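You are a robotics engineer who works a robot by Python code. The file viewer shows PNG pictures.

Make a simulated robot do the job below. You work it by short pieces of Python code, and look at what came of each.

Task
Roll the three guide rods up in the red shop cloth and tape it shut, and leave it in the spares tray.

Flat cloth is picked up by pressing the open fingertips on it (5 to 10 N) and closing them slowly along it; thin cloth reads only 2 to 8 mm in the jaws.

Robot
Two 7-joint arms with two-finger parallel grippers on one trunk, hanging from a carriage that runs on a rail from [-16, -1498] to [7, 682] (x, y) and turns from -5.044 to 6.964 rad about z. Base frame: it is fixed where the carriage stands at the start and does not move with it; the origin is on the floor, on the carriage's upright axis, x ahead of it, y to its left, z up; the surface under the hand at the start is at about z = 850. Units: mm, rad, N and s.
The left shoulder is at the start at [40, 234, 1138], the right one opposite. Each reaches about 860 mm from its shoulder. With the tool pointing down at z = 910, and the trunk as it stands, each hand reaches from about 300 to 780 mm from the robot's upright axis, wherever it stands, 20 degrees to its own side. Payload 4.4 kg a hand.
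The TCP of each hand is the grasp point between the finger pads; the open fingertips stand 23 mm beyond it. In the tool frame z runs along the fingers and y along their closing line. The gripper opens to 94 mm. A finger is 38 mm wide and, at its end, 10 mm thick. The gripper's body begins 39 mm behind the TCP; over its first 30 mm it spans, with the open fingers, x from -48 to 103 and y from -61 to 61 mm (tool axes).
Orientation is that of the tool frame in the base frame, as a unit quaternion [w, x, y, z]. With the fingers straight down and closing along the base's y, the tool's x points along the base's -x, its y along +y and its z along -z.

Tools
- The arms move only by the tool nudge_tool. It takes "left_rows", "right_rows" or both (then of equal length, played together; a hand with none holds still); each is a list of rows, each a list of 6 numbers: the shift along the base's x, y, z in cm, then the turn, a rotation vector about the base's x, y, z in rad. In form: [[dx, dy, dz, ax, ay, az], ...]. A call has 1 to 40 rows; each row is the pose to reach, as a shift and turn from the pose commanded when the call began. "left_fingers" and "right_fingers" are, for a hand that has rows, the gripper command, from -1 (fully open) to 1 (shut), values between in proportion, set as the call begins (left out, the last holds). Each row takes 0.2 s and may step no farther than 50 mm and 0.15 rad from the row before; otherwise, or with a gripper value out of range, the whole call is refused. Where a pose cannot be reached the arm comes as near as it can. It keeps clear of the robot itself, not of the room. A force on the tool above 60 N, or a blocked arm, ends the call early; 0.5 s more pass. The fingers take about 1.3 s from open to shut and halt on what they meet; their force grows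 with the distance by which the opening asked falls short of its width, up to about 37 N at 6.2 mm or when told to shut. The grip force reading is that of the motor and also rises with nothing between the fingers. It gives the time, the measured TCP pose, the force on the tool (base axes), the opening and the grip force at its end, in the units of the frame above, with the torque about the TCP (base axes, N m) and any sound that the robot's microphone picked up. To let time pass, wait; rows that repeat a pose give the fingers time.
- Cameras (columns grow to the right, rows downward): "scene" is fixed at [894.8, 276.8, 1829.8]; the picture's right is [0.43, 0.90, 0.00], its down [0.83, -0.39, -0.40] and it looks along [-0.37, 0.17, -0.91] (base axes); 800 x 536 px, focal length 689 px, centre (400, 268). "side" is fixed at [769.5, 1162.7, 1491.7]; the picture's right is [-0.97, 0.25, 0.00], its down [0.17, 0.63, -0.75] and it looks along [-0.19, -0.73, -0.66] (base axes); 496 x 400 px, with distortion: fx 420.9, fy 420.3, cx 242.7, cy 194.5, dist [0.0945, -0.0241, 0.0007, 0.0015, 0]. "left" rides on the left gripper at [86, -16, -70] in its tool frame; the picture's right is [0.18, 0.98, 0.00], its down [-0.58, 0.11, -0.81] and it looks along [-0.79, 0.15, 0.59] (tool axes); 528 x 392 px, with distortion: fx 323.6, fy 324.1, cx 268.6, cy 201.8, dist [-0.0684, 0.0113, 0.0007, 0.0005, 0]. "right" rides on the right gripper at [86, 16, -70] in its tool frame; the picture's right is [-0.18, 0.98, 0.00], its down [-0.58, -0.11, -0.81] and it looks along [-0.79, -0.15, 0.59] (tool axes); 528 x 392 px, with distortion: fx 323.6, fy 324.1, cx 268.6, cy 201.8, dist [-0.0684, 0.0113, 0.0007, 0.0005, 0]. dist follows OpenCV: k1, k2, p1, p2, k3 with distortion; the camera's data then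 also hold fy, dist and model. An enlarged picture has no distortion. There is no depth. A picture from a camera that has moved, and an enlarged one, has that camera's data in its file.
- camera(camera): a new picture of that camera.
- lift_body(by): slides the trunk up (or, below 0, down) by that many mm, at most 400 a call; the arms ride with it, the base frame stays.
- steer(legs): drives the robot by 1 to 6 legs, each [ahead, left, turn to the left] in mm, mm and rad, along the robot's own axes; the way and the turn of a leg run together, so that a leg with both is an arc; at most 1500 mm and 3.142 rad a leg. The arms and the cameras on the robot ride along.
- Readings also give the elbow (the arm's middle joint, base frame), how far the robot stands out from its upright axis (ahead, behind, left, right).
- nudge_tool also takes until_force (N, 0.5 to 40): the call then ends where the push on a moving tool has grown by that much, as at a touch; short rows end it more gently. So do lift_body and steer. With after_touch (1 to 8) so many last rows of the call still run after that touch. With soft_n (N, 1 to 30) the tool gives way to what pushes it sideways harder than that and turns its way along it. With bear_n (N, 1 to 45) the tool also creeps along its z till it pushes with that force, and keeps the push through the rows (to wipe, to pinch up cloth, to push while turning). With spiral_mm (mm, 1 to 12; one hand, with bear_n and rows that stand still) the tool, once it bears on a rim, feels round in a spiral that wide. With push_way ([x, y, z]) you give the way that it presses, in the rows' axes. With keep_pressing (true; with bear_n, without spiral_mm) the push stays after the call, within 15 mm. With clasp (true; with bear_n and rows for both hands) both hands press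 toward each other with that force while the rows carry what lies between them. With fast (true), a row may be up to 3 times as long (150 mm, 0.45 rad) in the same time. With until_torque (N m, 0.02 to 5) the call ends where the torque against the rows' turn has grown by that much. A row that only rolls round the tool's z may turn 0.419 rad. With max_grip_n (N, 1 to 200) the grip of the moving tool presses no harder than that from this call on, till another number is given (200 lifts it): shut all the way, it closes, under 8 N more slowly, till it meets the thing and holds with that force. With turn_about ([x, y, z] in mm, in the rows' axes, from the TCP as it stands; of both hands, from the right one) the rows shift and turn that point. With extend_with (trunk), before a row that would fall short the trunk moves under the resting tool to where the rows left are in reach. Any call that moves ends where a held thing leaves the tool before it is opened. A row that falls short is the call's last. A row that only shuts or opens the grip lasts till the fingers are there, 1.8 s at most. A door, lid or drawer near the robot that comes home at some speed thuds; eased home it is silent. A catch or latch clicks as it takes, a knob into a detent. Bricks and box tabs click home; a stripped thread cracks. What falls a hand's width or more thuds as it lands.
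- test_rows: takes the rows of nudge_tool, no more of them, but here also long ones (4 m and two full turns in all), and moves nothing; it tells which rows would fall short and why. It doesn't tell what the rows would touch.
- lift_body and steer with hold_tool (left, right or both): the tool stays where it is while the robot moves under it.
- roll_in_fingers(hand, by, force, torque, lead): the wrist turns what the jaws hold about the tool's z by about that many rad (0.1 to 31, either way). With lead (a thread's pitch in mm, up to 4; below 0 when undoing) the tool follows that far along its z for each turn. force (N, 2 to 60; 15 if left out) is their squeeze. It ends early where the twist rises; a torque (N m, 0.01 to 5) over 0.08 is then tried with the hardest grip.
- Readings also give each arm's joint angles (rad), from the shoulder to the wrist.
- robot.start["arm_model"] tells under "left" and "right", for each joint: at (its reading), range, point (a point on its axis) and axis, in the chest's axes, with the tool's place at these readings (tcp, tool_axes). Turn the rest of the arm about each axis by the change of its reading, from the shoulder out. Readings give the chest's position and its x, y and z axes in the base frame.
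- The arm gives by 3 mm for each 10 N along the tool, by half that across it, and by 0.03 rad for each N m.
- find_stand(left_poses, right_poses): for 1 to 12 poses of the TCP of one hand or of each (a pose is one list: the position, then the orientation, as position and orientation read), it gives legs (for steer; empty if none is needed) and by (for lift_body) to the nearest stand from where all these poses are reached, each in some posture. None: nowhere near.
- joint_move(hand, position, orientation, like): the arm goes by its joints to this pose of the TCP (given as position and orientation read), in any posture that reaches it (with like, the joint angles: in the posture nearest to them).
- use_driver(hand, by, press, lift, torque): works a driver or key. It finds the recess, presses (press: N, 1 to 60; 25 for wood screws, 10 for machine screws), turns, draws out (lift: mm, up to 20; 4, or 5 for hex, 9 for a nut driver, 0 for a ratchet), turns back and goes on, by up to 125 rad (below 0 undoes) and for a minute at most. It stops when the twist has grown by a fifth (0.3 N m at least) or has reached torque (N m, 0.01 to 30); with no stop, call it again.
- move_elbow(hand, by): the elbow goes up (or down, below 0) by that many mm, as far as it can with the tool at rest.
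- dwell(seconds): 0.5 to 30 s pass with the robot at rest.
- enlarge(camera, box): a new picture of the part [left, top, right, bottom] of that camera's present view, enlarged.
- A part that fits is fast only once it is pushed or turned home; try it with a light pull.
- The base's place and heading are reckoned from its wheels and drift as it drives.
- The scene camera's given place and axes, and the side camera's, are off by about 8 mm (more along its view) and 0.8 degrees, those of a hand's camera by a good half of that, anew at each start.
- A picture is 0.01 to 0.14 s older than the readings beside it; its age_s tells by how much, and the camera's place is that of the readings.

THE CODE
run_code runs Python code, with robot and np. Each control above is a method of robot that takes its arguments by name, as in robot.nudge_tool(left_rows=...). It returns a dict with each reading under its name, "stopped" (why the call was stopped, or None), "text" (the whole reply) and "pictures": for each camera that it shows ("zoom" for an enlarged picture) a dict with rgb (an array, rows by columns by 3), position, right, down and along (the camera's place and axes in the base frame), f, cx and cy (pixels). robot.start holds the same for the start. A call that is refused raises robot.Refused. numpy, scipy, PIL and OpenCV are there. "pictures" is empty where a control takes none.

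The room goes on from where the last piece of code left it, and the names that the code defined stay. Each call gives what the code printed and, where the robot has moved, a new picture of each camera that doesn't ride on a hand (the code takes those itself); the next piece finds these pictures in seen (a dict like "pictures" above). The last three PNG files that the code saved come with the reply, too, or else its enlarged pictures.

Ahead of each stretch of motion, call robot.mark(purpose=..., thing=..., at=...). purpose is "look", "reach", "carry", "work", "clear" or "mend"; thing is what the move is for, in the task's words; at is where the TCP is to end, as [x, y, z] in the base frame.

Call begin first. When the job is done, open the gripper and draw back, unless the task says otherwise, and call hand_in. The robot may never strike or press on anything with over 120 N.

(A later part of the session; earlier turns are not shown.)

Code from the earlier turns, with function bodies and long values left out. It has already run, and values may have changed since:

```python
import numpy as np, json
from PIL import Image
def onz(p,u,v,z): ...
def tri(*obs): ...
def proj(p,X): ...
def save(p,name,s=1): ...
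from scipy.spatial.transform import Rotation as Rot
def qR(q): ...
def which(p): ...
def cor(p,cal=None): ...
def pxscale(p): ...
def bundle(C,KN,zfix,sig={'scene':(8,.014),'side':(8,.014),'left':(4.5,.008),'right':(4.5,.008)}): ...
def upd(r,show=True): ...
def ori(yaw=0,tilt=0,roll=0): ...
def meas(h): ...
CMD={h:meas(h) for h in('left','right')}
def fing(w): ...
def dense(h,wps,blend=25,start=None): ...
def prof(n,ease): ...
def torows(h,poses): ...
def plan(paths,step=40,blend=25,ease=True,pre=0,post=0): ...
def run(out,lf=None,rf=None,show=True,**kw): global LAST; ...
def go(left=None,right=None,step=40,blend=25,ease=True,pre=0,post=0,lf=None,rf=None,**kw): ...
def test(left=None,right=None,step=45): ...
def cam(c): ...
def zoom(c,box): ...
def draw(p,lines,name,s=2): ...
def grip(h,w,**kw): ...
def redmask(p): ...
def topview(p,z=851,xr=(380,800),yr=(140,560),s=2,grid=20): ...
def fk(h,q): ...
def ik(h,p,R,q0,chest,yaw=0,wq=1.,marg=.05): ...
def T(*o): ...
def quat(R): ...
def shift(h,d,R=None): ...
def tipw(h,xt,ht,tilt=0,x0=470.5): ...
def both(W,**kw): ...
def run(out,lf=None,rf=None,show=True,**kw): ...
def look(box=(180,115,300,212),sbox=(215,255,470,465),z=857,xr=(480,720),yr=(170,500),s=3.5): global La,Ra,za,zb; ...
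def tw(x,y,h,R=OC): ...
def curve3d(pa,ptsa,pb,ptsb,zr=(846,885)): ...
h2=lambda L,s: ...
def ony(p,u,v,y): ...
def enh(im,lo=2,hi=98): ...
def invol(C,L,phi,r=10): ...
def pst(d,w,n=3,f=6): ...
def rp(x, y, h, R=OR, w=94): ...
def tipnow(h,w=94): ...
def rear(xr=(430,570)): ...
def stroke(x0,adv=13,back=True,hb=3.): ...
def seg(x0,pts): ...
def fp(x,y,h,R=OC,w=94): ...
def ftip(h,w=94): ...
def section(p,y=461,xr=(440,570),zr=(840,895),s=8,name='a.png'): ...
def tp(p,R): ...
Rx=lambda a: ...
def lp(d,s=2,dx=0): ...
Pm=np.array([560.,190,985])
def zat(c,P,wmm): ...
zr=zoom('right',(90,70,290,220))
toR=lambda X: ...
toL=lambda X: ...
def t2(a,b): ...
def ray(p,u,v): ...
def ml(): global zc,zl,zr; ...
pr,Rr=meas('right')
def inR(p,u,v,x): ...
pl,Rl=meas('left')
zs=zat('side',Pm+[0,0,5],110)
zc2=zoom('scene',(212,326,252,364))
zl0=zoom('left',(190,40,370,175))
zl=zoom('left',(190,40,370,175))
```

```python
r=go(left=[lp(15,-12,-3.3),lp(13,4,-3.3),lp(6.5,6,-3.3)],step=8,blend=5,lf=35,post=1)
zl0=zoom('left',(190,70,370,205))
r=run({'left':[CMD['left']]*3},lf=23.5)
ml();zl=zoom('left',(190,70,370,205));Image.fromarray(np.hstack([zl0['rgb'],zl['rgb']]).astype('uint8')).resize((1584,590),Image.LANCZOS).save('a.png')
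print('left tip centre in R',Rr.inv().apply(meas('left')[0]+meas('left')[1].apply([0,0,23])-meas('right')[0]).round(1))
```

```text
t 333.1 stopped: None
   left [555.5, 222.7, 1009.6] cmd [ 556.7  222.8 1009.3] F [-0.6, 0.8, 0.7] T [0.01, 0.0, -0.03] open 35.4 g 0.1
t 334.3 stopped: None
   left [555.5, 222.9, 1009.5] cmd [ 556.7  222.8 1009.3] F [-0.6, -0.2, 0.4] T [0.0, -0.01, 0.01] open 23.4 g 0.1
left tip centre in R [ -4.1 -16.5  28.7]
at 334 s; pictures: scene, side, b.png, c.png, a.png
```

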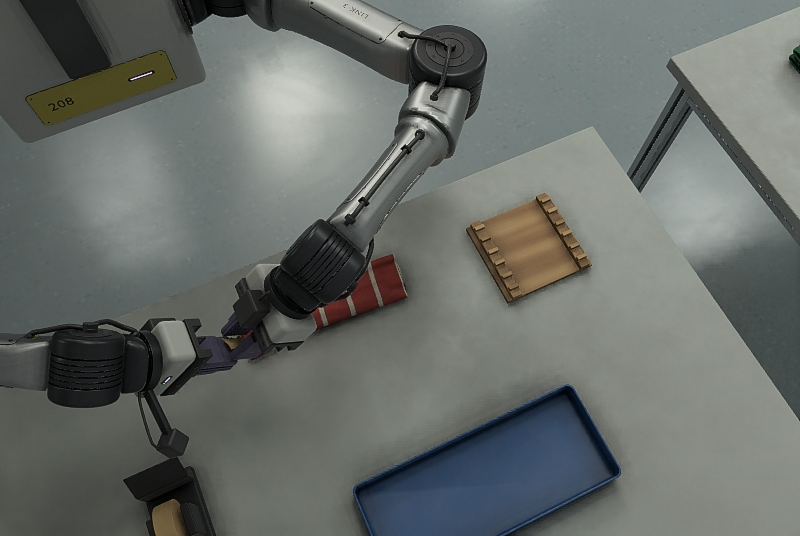

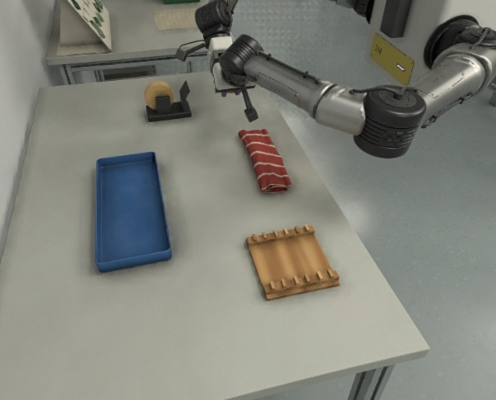

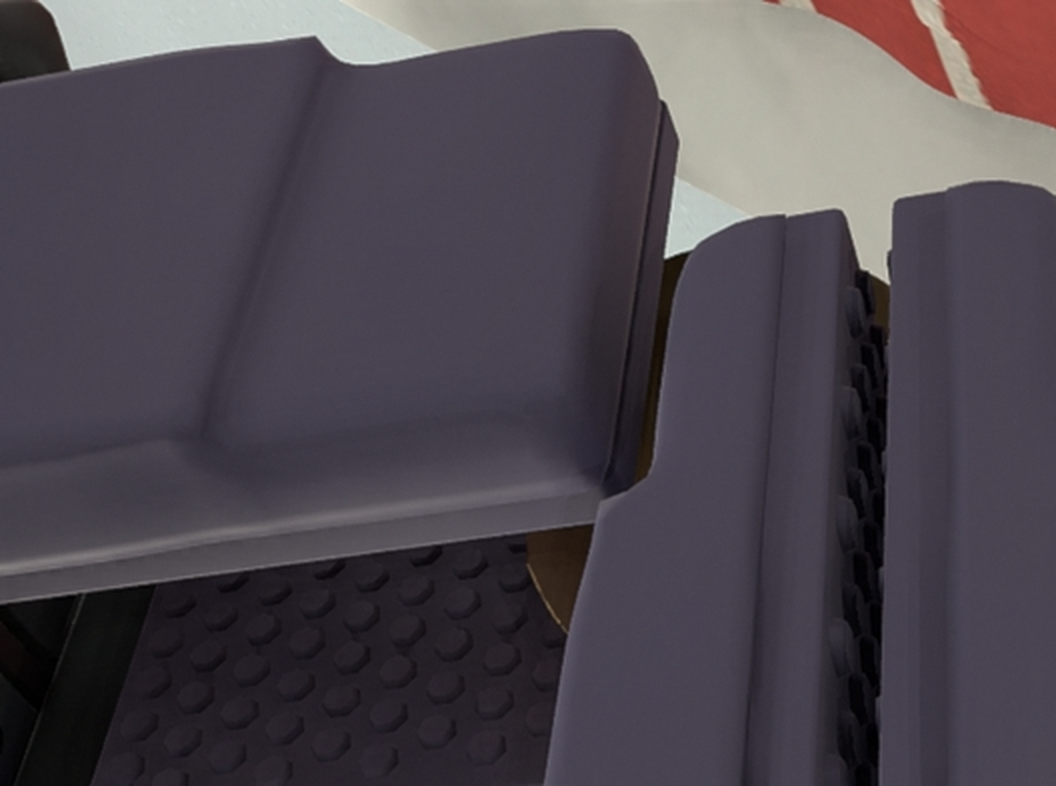

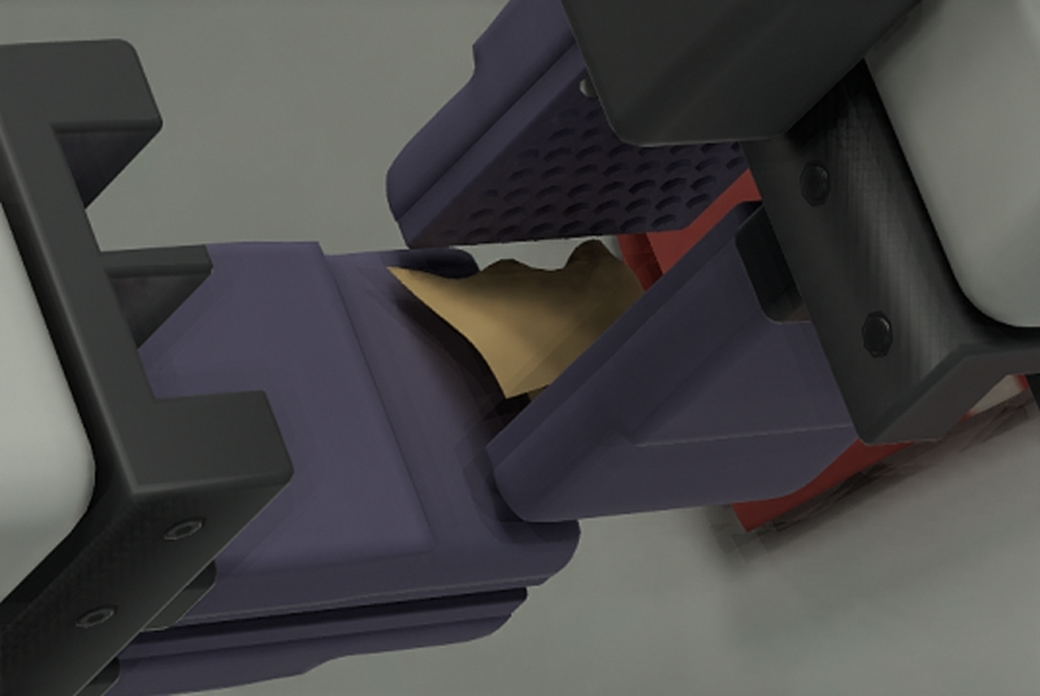

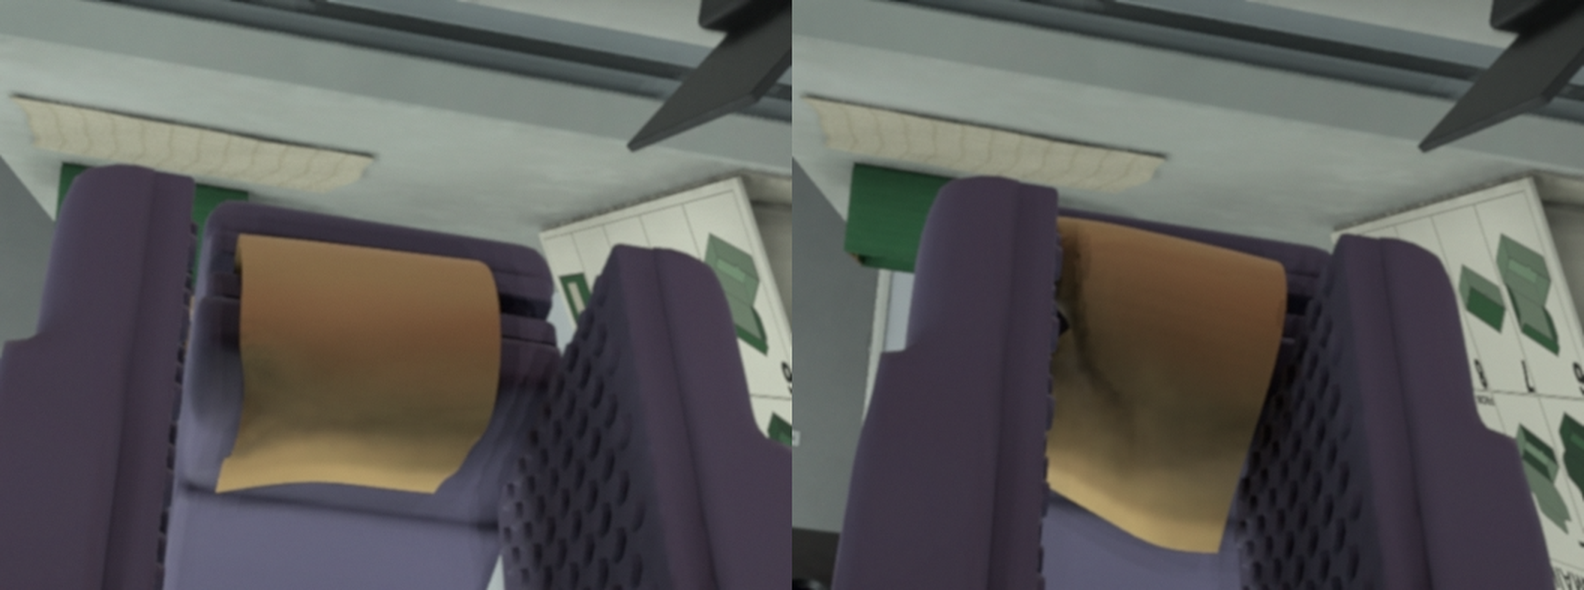

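```python
r=go(left=[lp(9.5,11,-3.3),lp(10,19,-3.3)],step=2.5,blend=3,post=1)
ml();zl=zoom('left',(190,70,370,205));save(zl,'a.png',2)
```

```text
t 336.2 stopped: None
   left [556.4, 232.6, 1001.5] cmd [ 556.7  234.5 1002.6] F [-0.4, -0.8, -0.1] T [-0.01, -0.01, 0.03] open 23.4 g 0.1
at 336 s; pictures: scene, side, b.png, c.png, a.png
```

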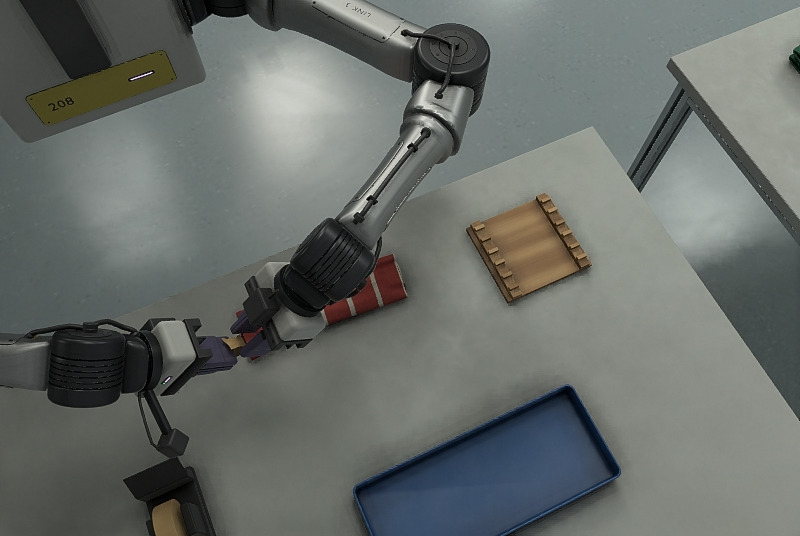

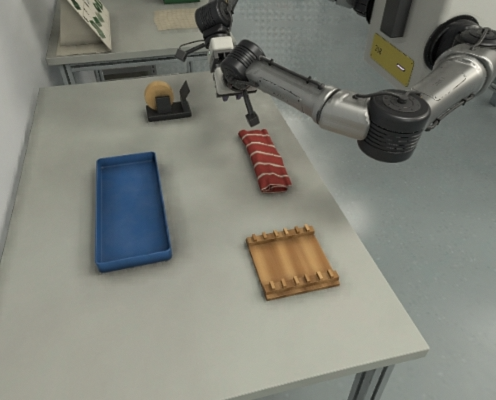

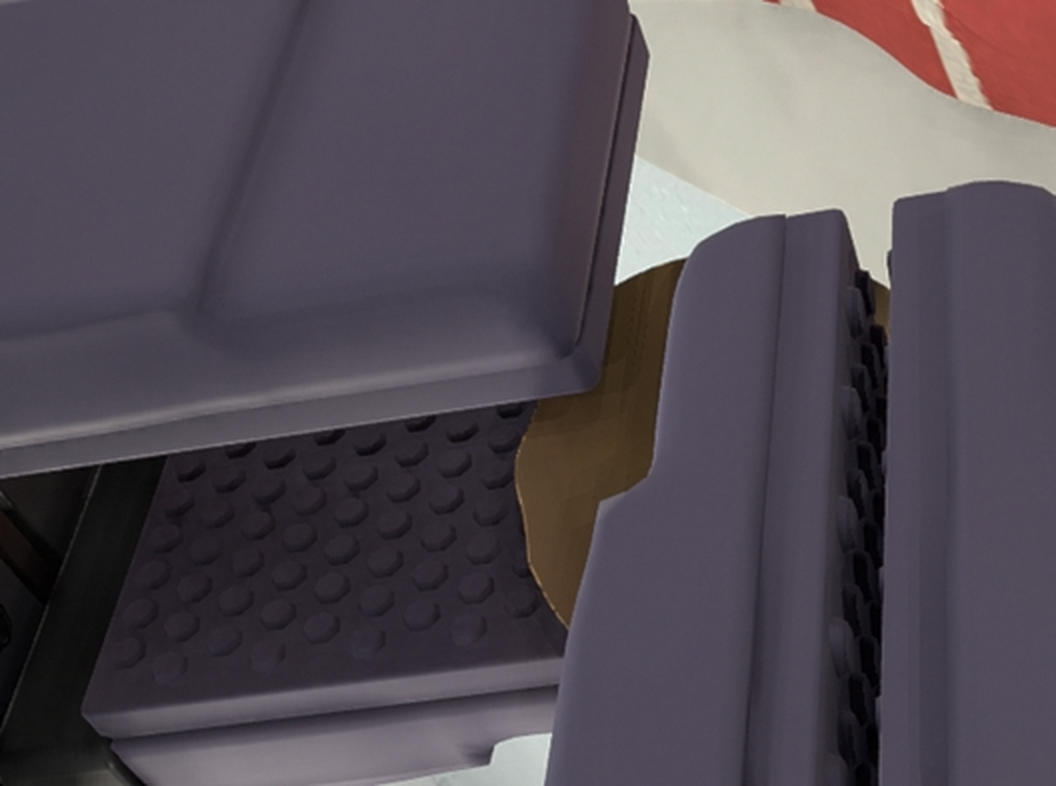

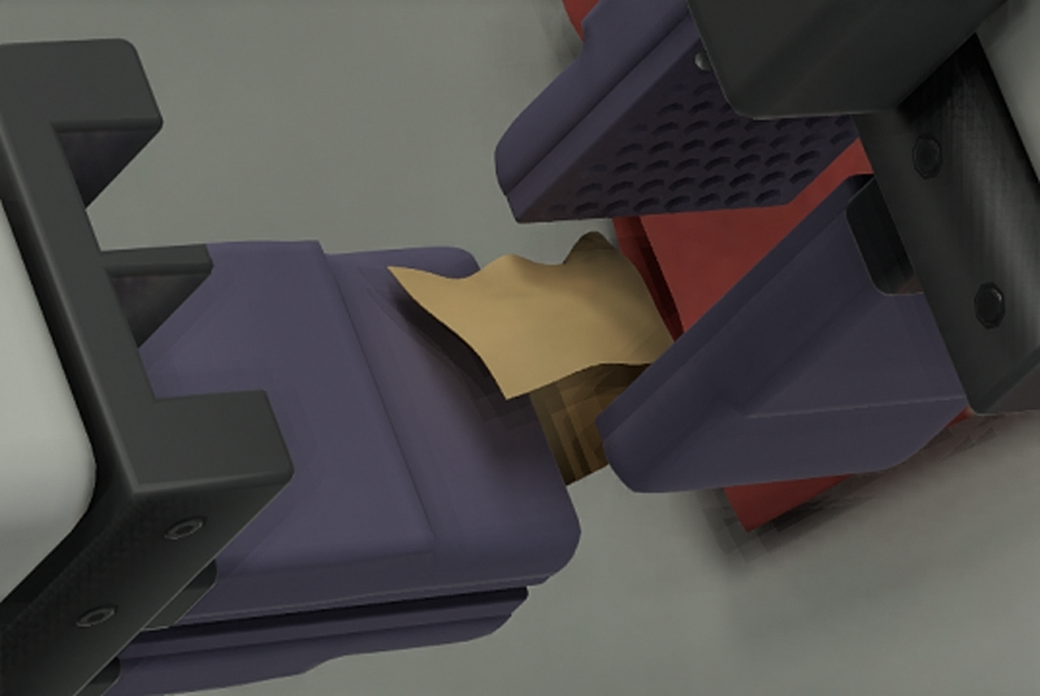

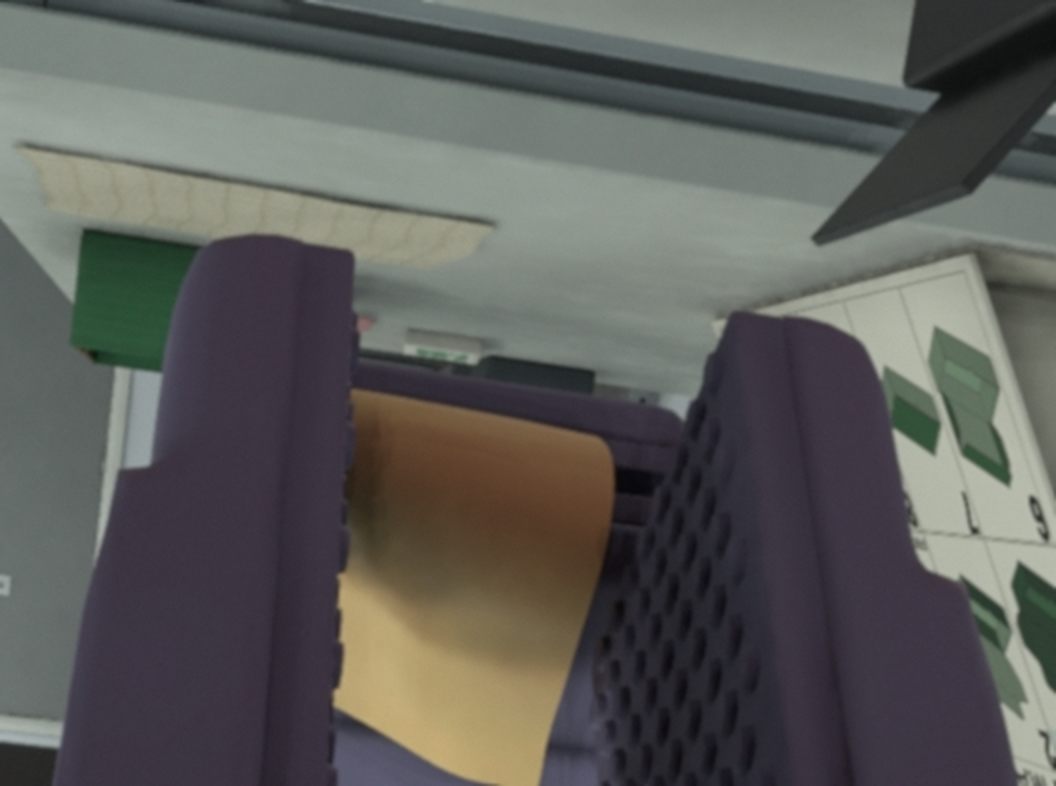

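```python
r=go(left=[lp(30,19,-3.3)],step=9,lf=36,post=1)
zl=zoom('left',(200,90,350,202));save(zl,'a.png',2.2)
zr=zoom('right',(160,85,290,182));save(zr,'b.png',2)
zc=zoom('scene',(212,326,252,364));save(zc,'c.png',1.4)
```

```text
t 337.7 stopped: None
   left [557.3, 247.5, 1018.6] cmd [ 556.7  248.6 1016.7] F [0.4, -0.2, -0.5] T [-0.01, 0.0, 0.0] open 35.9 g 0.0
at 338 s; pictures: scene, side, a.png, b.png, c.png
```

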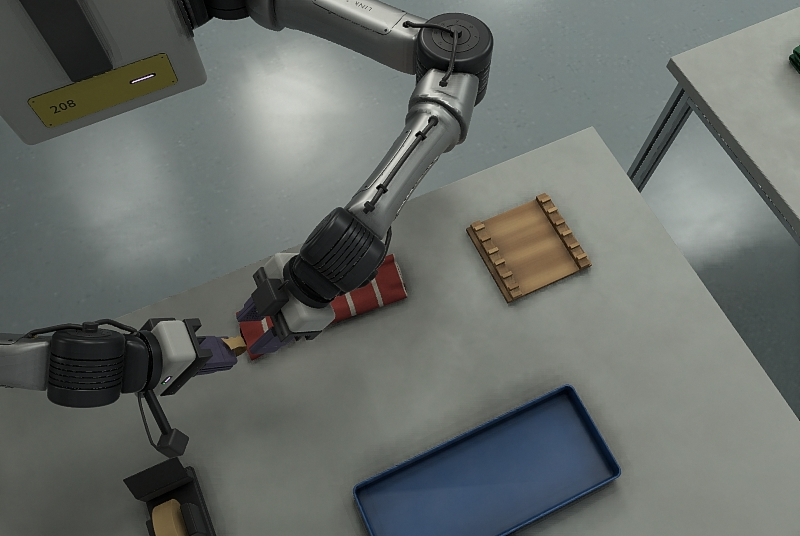

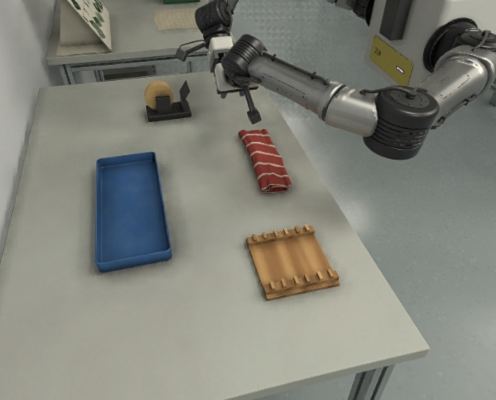

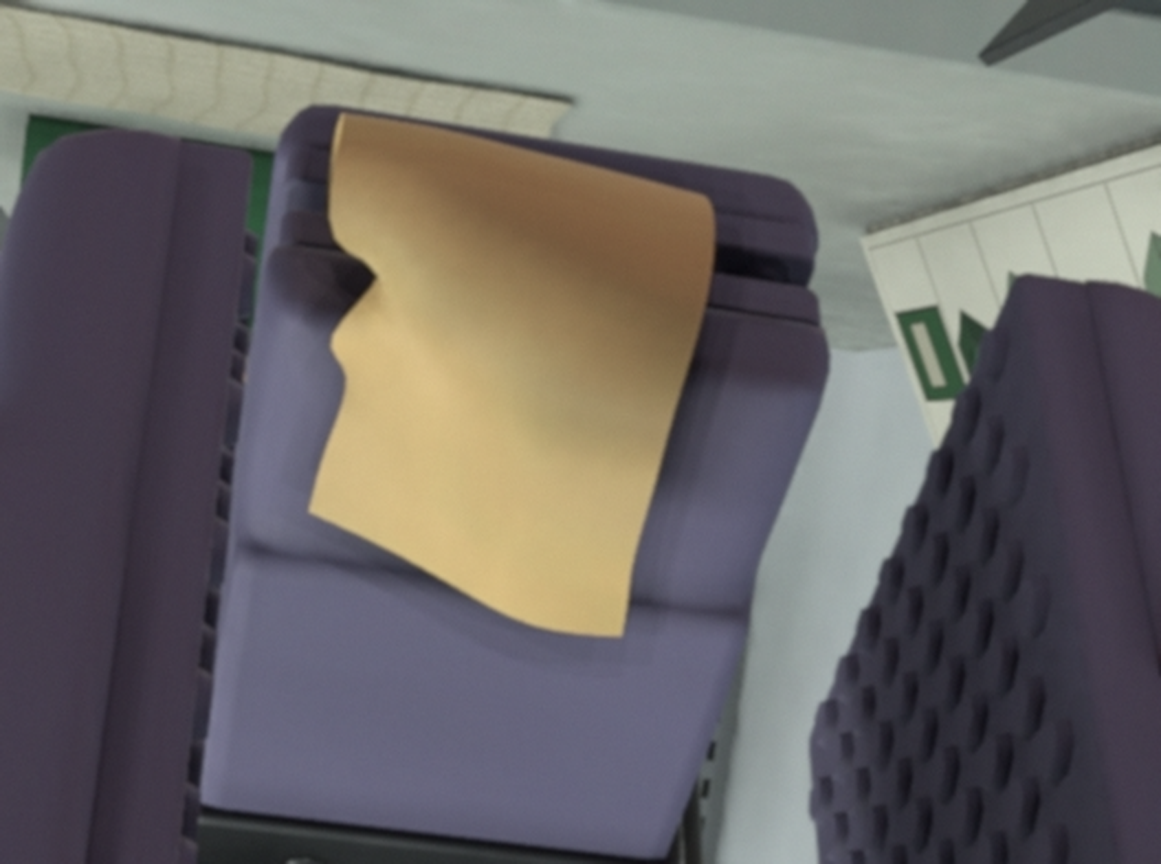

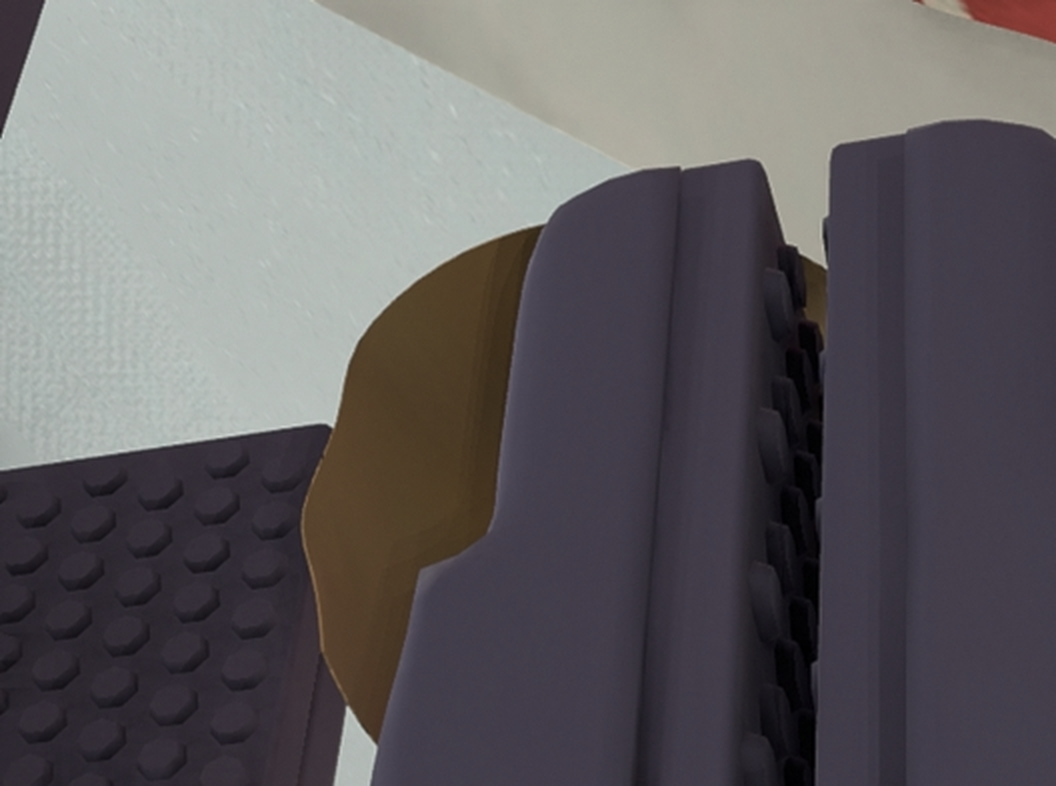

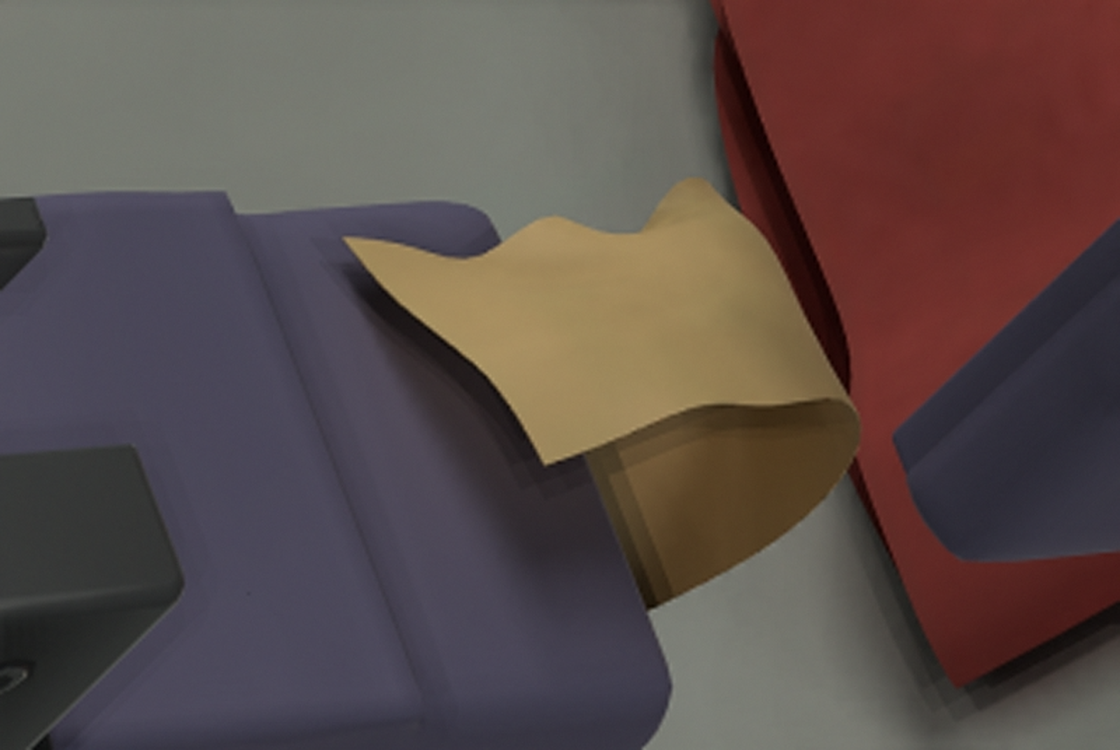

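```python
pr,Rr=meas('right')
def triR(*obs):
    A=np.zeros((3,3));b=np.zeros(3)
    for o,d in obs:
        M=np.eye(3)-np.outer(d,d);A+=M;b+=M@o
    X=np.linalg.solve(A,b);return Rr.inv().apply(X-pr).round(1),[round(float(np.linalg.norm(np.cross(X-o,d))),1) for o,d in obs]
rl=lambda u,v:ray(cor(zl),u/2.2,v/2.2);rr=lambda u,v:ray(zr,u/2,v/2);rc=lambda u,v:ray(cor(zc),u/1.4,v/1.4)
print('ref pad tip corner',triR(rl(818,300),rr(757,160)),'| step',triR(rl(750,615),rr(492,528)),triR(rl(750,615),rr(492,528),rc(418,722)))
print('+x corner',triR(rl(622,636),rr(322,648)),triR(rl(622,636),rr(322,648),rc(546,464)))
print('-x corner',triR(rl(310,512),rc(344,238)))
E_=np.array([(622,636),(635,560),(655,480),(675,400),(695,330),(712,270),(714,220),(705,198)])/2.2
ql=cor(zl)
for u,v in((322,648),(312,580),(302,520),(318,465),(338,410),(355,345),(400,295),(460,255),(540,226)):
    o,d=rr(u,v);best=None
    for t in np.arange(90,170,.1):
        X=o+t*d;w=proj(ql,X)
        e=min(np.linalg.norm(w-(a+np.clip((w-a)@(b-a)/((b-a)@(b-a)),0,1)*(b-a))) for a,b in zip(E_[:-1],E_[1:]))
        if best is None or e<best[0]:best=(e,X)
    print(Rr.inv().apply(best[1]-pr).round(1),round(best[0],1))
```

```text
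ref pad tip corner (array([18.6, -1.9, 20.6]), [0.6, 0.6]) | step (array([ 18.8, -12. ,  -0.1]), [1.0, 1.0]) (array([ 18. , -13.4,   2.1]), [1.3, 1.3, 1.0])
+x corner (array([  6.7, -24.1,   7.9]), [0.0, 0.0]) (array([  6.5, -25. ,   9.3]), [0.4, 0.9, 1.1])
-x corner (array([-14.5, -16.9,   8.3]), [0.3, 0.3])
[  6.7 -24.1   7.9] 0.1
[  5.9 -25.6  13.1] 0.1
[  5.2 -27.   18. ] 0.0
[  5.  -26.8  21.8] 0.1
[  4.9 -26.3  25.7] 0.1
[  4.7 -26.2  30.8] 0.1
[  5.1 -24.   33.6] 0.0
[  5.8 -20.7  35.2] 0.2
[  6.2 -16.4  36. ] 0.1
at 338 s; pictures: none, as the robot has not moved
```

```python
Rr2=Rx(50)*ori(0);Pm=np.array([560.,185,1010])
Pr2=tp(Pm,Rr2)
def basis(R): return R.apply([1,0,0]),-R.apply([0,1,0]),R.apply([0,0,1])
def hook(K,op=20,al=25,ga=25,roll=0,PR=None):
    p,R=PR if PR else Pr2
    ex,en,ez=basis(R);a,g=np.radians(al),np.radians(ga)
    d1=-ex*np.cos(a)-en*np.sin(a);c=-ex*np.sin(a)+en*np.cos(a)
    u=d1*np.cos(g)-ez*np.sin(g);w=d1*np.sin(g)+ez*np.cos(g)
    Q=Rot.from_rotvec(np.cross(en,ez)*np.radians(roll))   # turns n toward z
    u,w,c=Q.apply(u),Q.apply(w),Q.apply(c)
    Rl_=Rot.from_matrix(np.array([w,np.cross(u,w),u]).T)
    return (p+K[0]*ex+K[1]*en+K[2]*ez-19*w-23*u+op/2*c,Rl_)
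h0=hook((35,24,27));print(h0[0].round(1),h0[1].as_matrix().round(2),'turn',np.degrees((h0[1]*CMD['left'][1].inv()).magnitude()))
print('cam',h0[0]+h0[1].apply([103,0,-70]))
test(left=[hook((70,35,40)),h0,hook((-6,20.5,27)),hook((-6,30,36),roll=40),hook((-6,25,50),roll=80)],right=[Pr2]*5)
```

```text
[ 514.7  218.9 1055.9] [[ 0.18  0.91  0.38]
 [ 0.45  0.27 -0.85]
 [-0.88  0.32 -0.36]] turn 31.915838841829675
cam [506.31877592 324.69362539 990.67506779]
every row is in reach
at 338 s; pictures: scene, side
```

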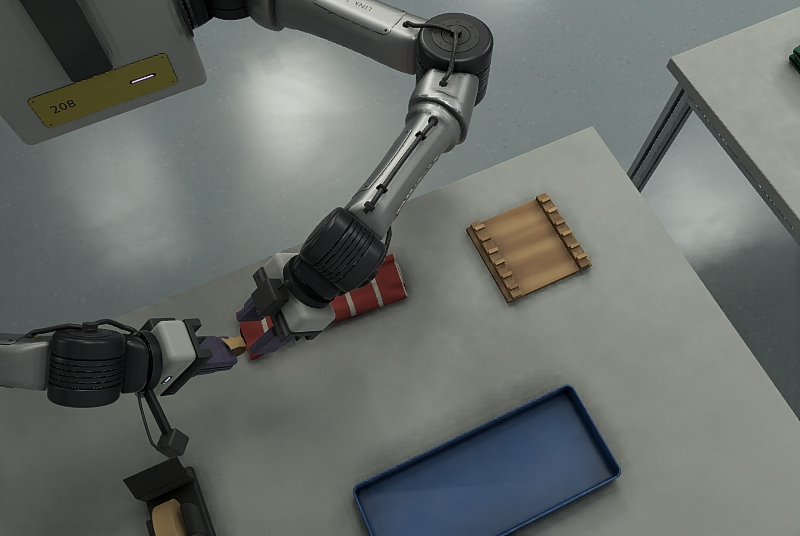

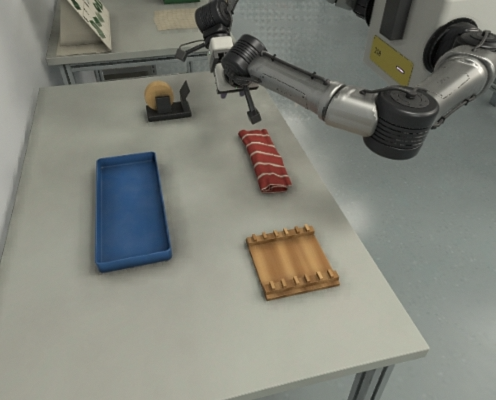

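```python
def hpts(p,R,op,loop=False):
    P=[[x,s*(op/2+t),z] for x in(-19,0,19) for s in(-1,1) for t in(0,12) for z in np.arange(-39,24,6.2)]
    P+=[[x,y,z] for x in(-48,-30,0,30,48) for y in(-61,-30,0,30,61) for z in(-39,-69)]+[[x,y,z] for x in(70,103) for y in(-30,0,30) for z in(-50,-85)]
    if loop:P+=[[x,-n,z] for x in(-16,-5,7) for n,z in((24,10),(27,20),(26,33),(16,38),(5,33))]
    return p+R.apply(P)
from scipy.spatial.distance import cdist
WL=[hook((65,30,42)),hook((30,23,27))];WR=[Pr2]
o=plan({'left':WL,'right':WR},step=20,blend=15)
print([round(cdist(hpts(*a,30),hpts(*b,1.5,True)).min()) for a,b in zip(o['left'],o['right'])])
r=run(o,lf=20)
def relK(op=None):
    pl,Rl=meas('left');p,R=meas('right');op=op or LAST['left_opening'];ex,en,ez=basis(R)
    out=[]
    for s in(-1,1):
        q=pl+Rl.apply([19,s*op/2,23])-p;out.append(np.array([q@ex,q@en,q@ez]).round(1))
    return sorted(out,key=lambda v:v[1])
print(relK())
def ml2():
    global zl,zr,zs,zc
    zl=zoom('left',(150,50,390,230));save(zl,'a.png',2)
    zr=zoom('right',(90,50,310,215));save(zr,'b.png',2)
    P=meas('right')[0]+meas('right')[1].apply([0,-12,35])
    zs=zat('side',P,110);zc=zat('scene',P,110)
    Image.fromarray(np.hstack([np.array(Image.fromarray(z['rgb'].astype('uint8')).resize((760,560),Image.LANCZOS)) for z in(zs,zc)])).save('c.png')
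ml2()
```

```text
[15, 17, 18, 20, 21, 22, 24, 26, 28, 30, 32, 34, 35, 37, 38, 40, 42, 44, 45, 45, 46, 44, 41, 39, 32, 24, 18, 15]
t 343.7 stopped: None
   left [513.4, 215.2, 1052.7] cmd [ 515.7  215.7 1052. ] F [1.1, 0.1, 0.1] T [0.0, 0.03, 0.03] open 20.1 g 0.0
   right [559.0, 167.8, 1024.5] cmd [ 560.   167.4 1024.8] F [0.1, 0.9, 1.5] T [-0.01, 0.03, -0.07] open 1.4 g 37.1
[array([29.9, 24.5, 25.8]), array([21.4, 42.7, 25.8])]
at 344 s; pictures: scene, side, a.png, b.png, c.png
```

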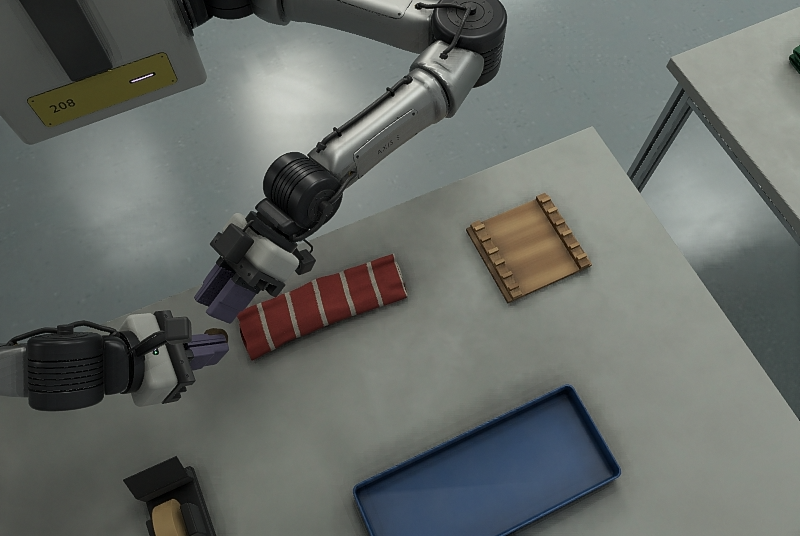

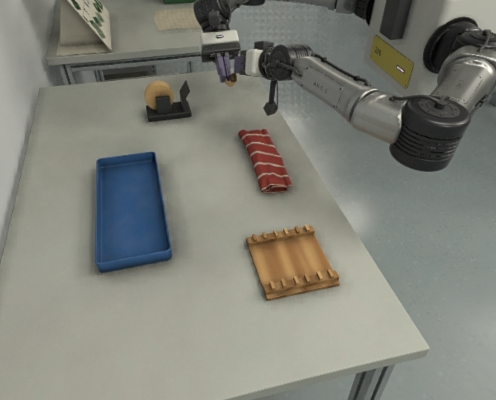

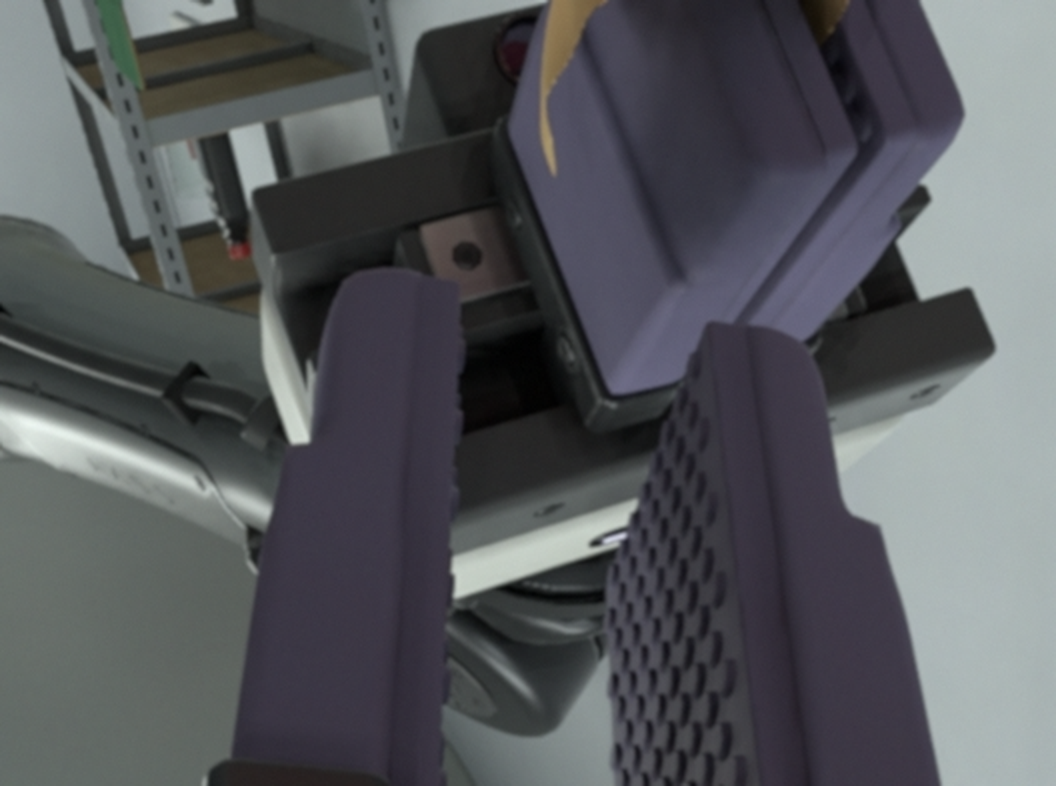

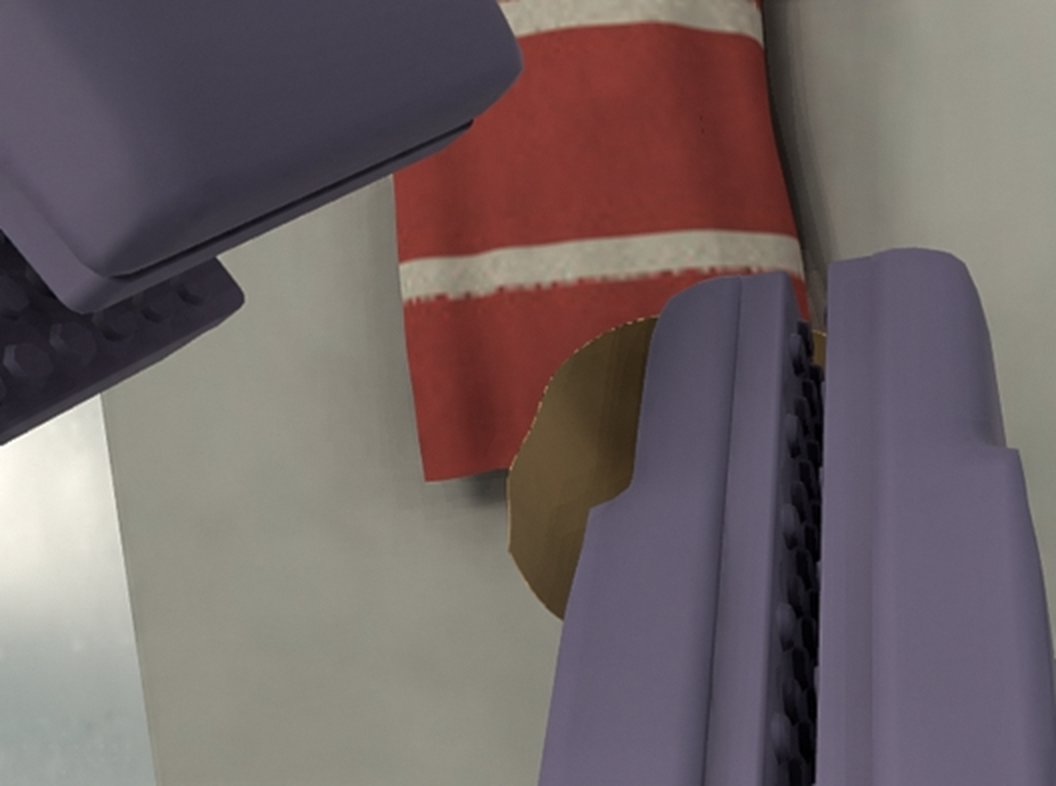

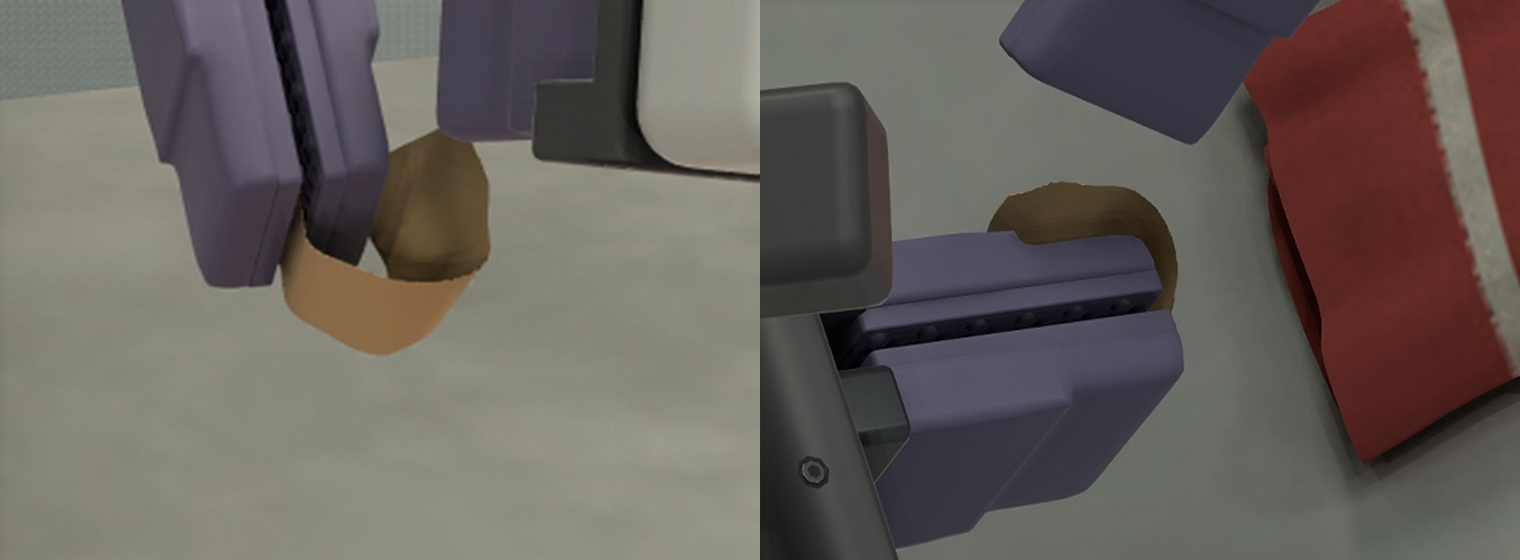

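```python
r=go(left=[hook((8,20.5,27.5))],step=5,until_force=3,post=1)
print(relK());ml2()
```

```text
t 345.4 stopped: None
   left [518.6, 201.9, 1035.8] cmd [ 518.2  201.9 1034.9] F [-0.4, -0.7, -0.2] T [-0.04, 0.04, -0.01] open 20.1 g 0.1
[array([ 8.5, 19.3, 26.5]), array([ 0. , 37.5, 26.6])]
at 345 s; pictures: scene, side, a.png, b.png, c.png
```

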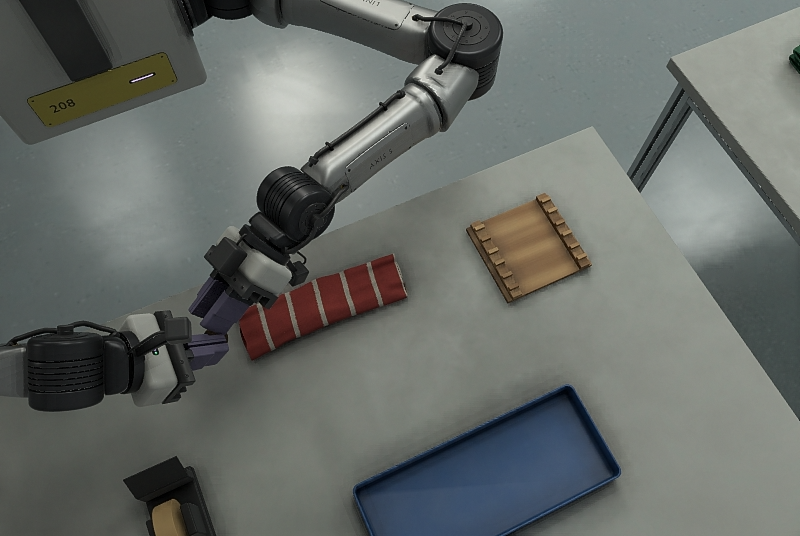

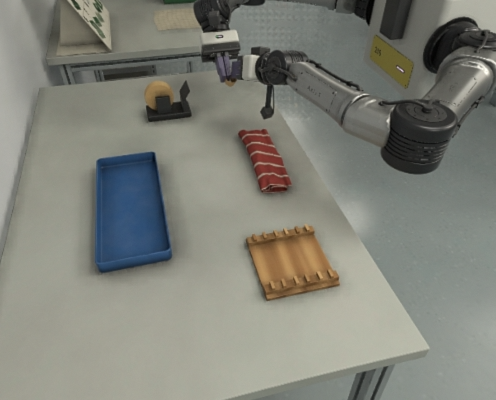

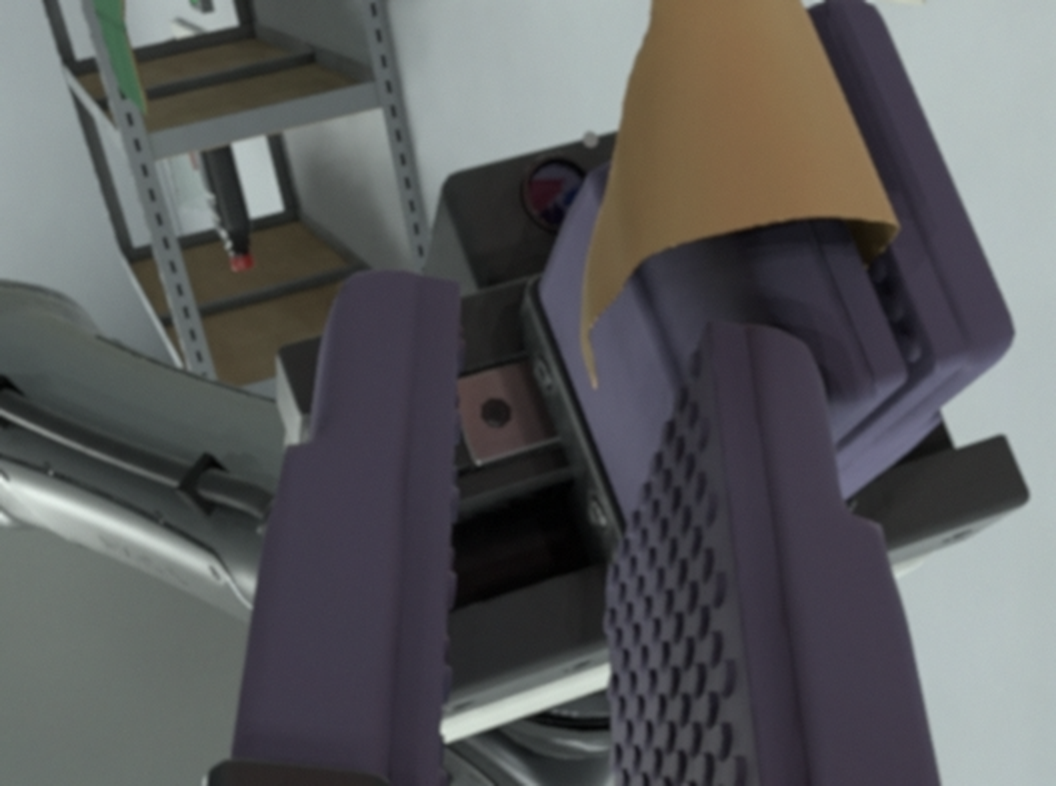

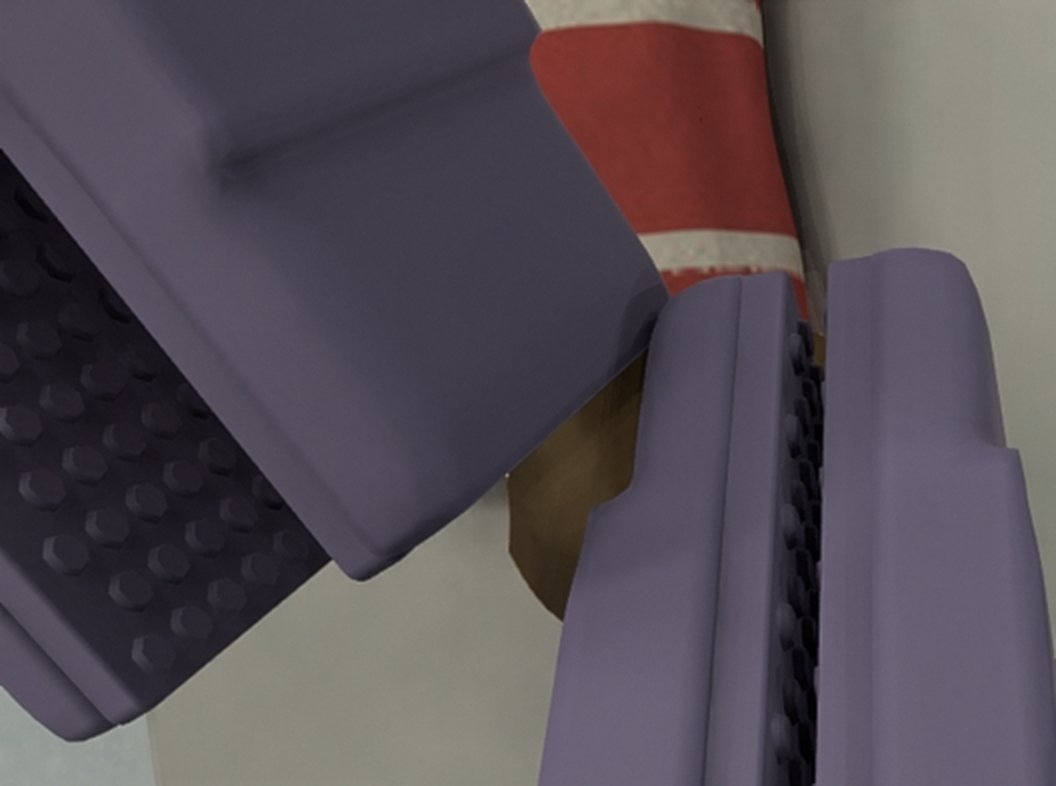

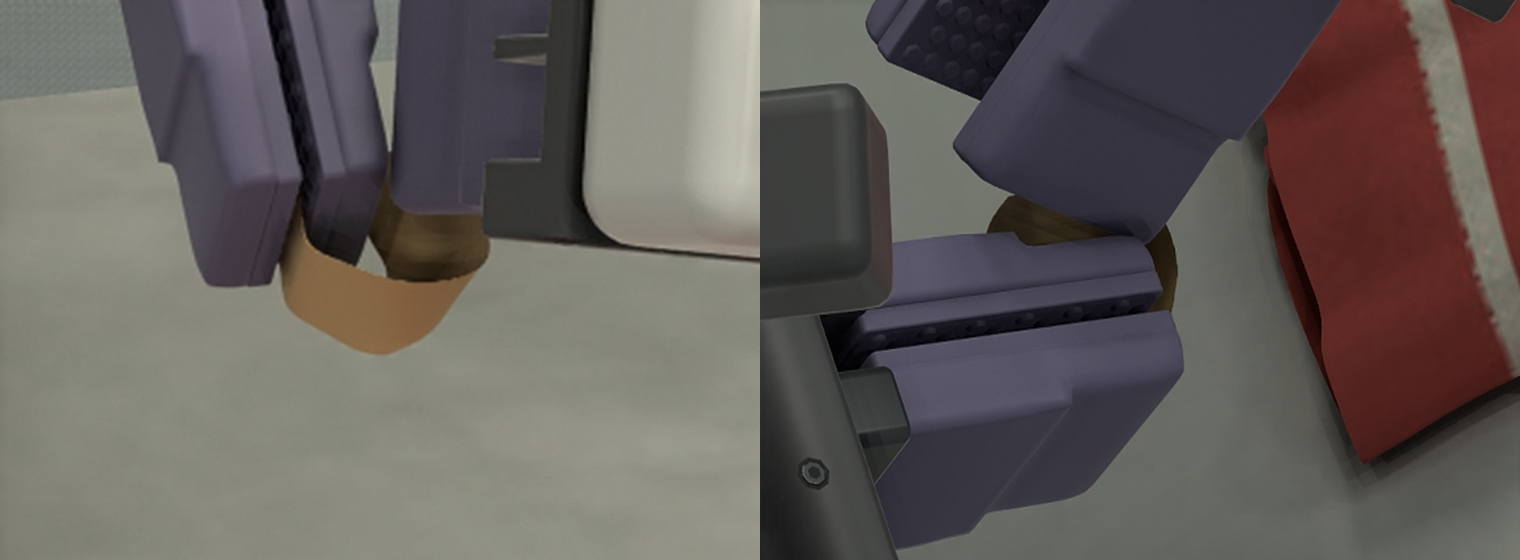

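```python
r=go(left=[hook((-7,21.3,29))],step=3,until_force=3,post=1)
print(relK());ml2()
```

```text
t 347.2 stopped: None
   left [517.4, 192.6, 1022.4] cmd [ 517.4  193.5 1022.4] F [-0.1, 0.3, 0.1] T [0.0, -0.01, -0.03] open 20.1 g 0.1
[array([-7.7, 20.5, 27.9]), array([-16.3,  38.7,  28. ])]
at 347 s; pictures: scene, side, a.png, b.png, c.png
```

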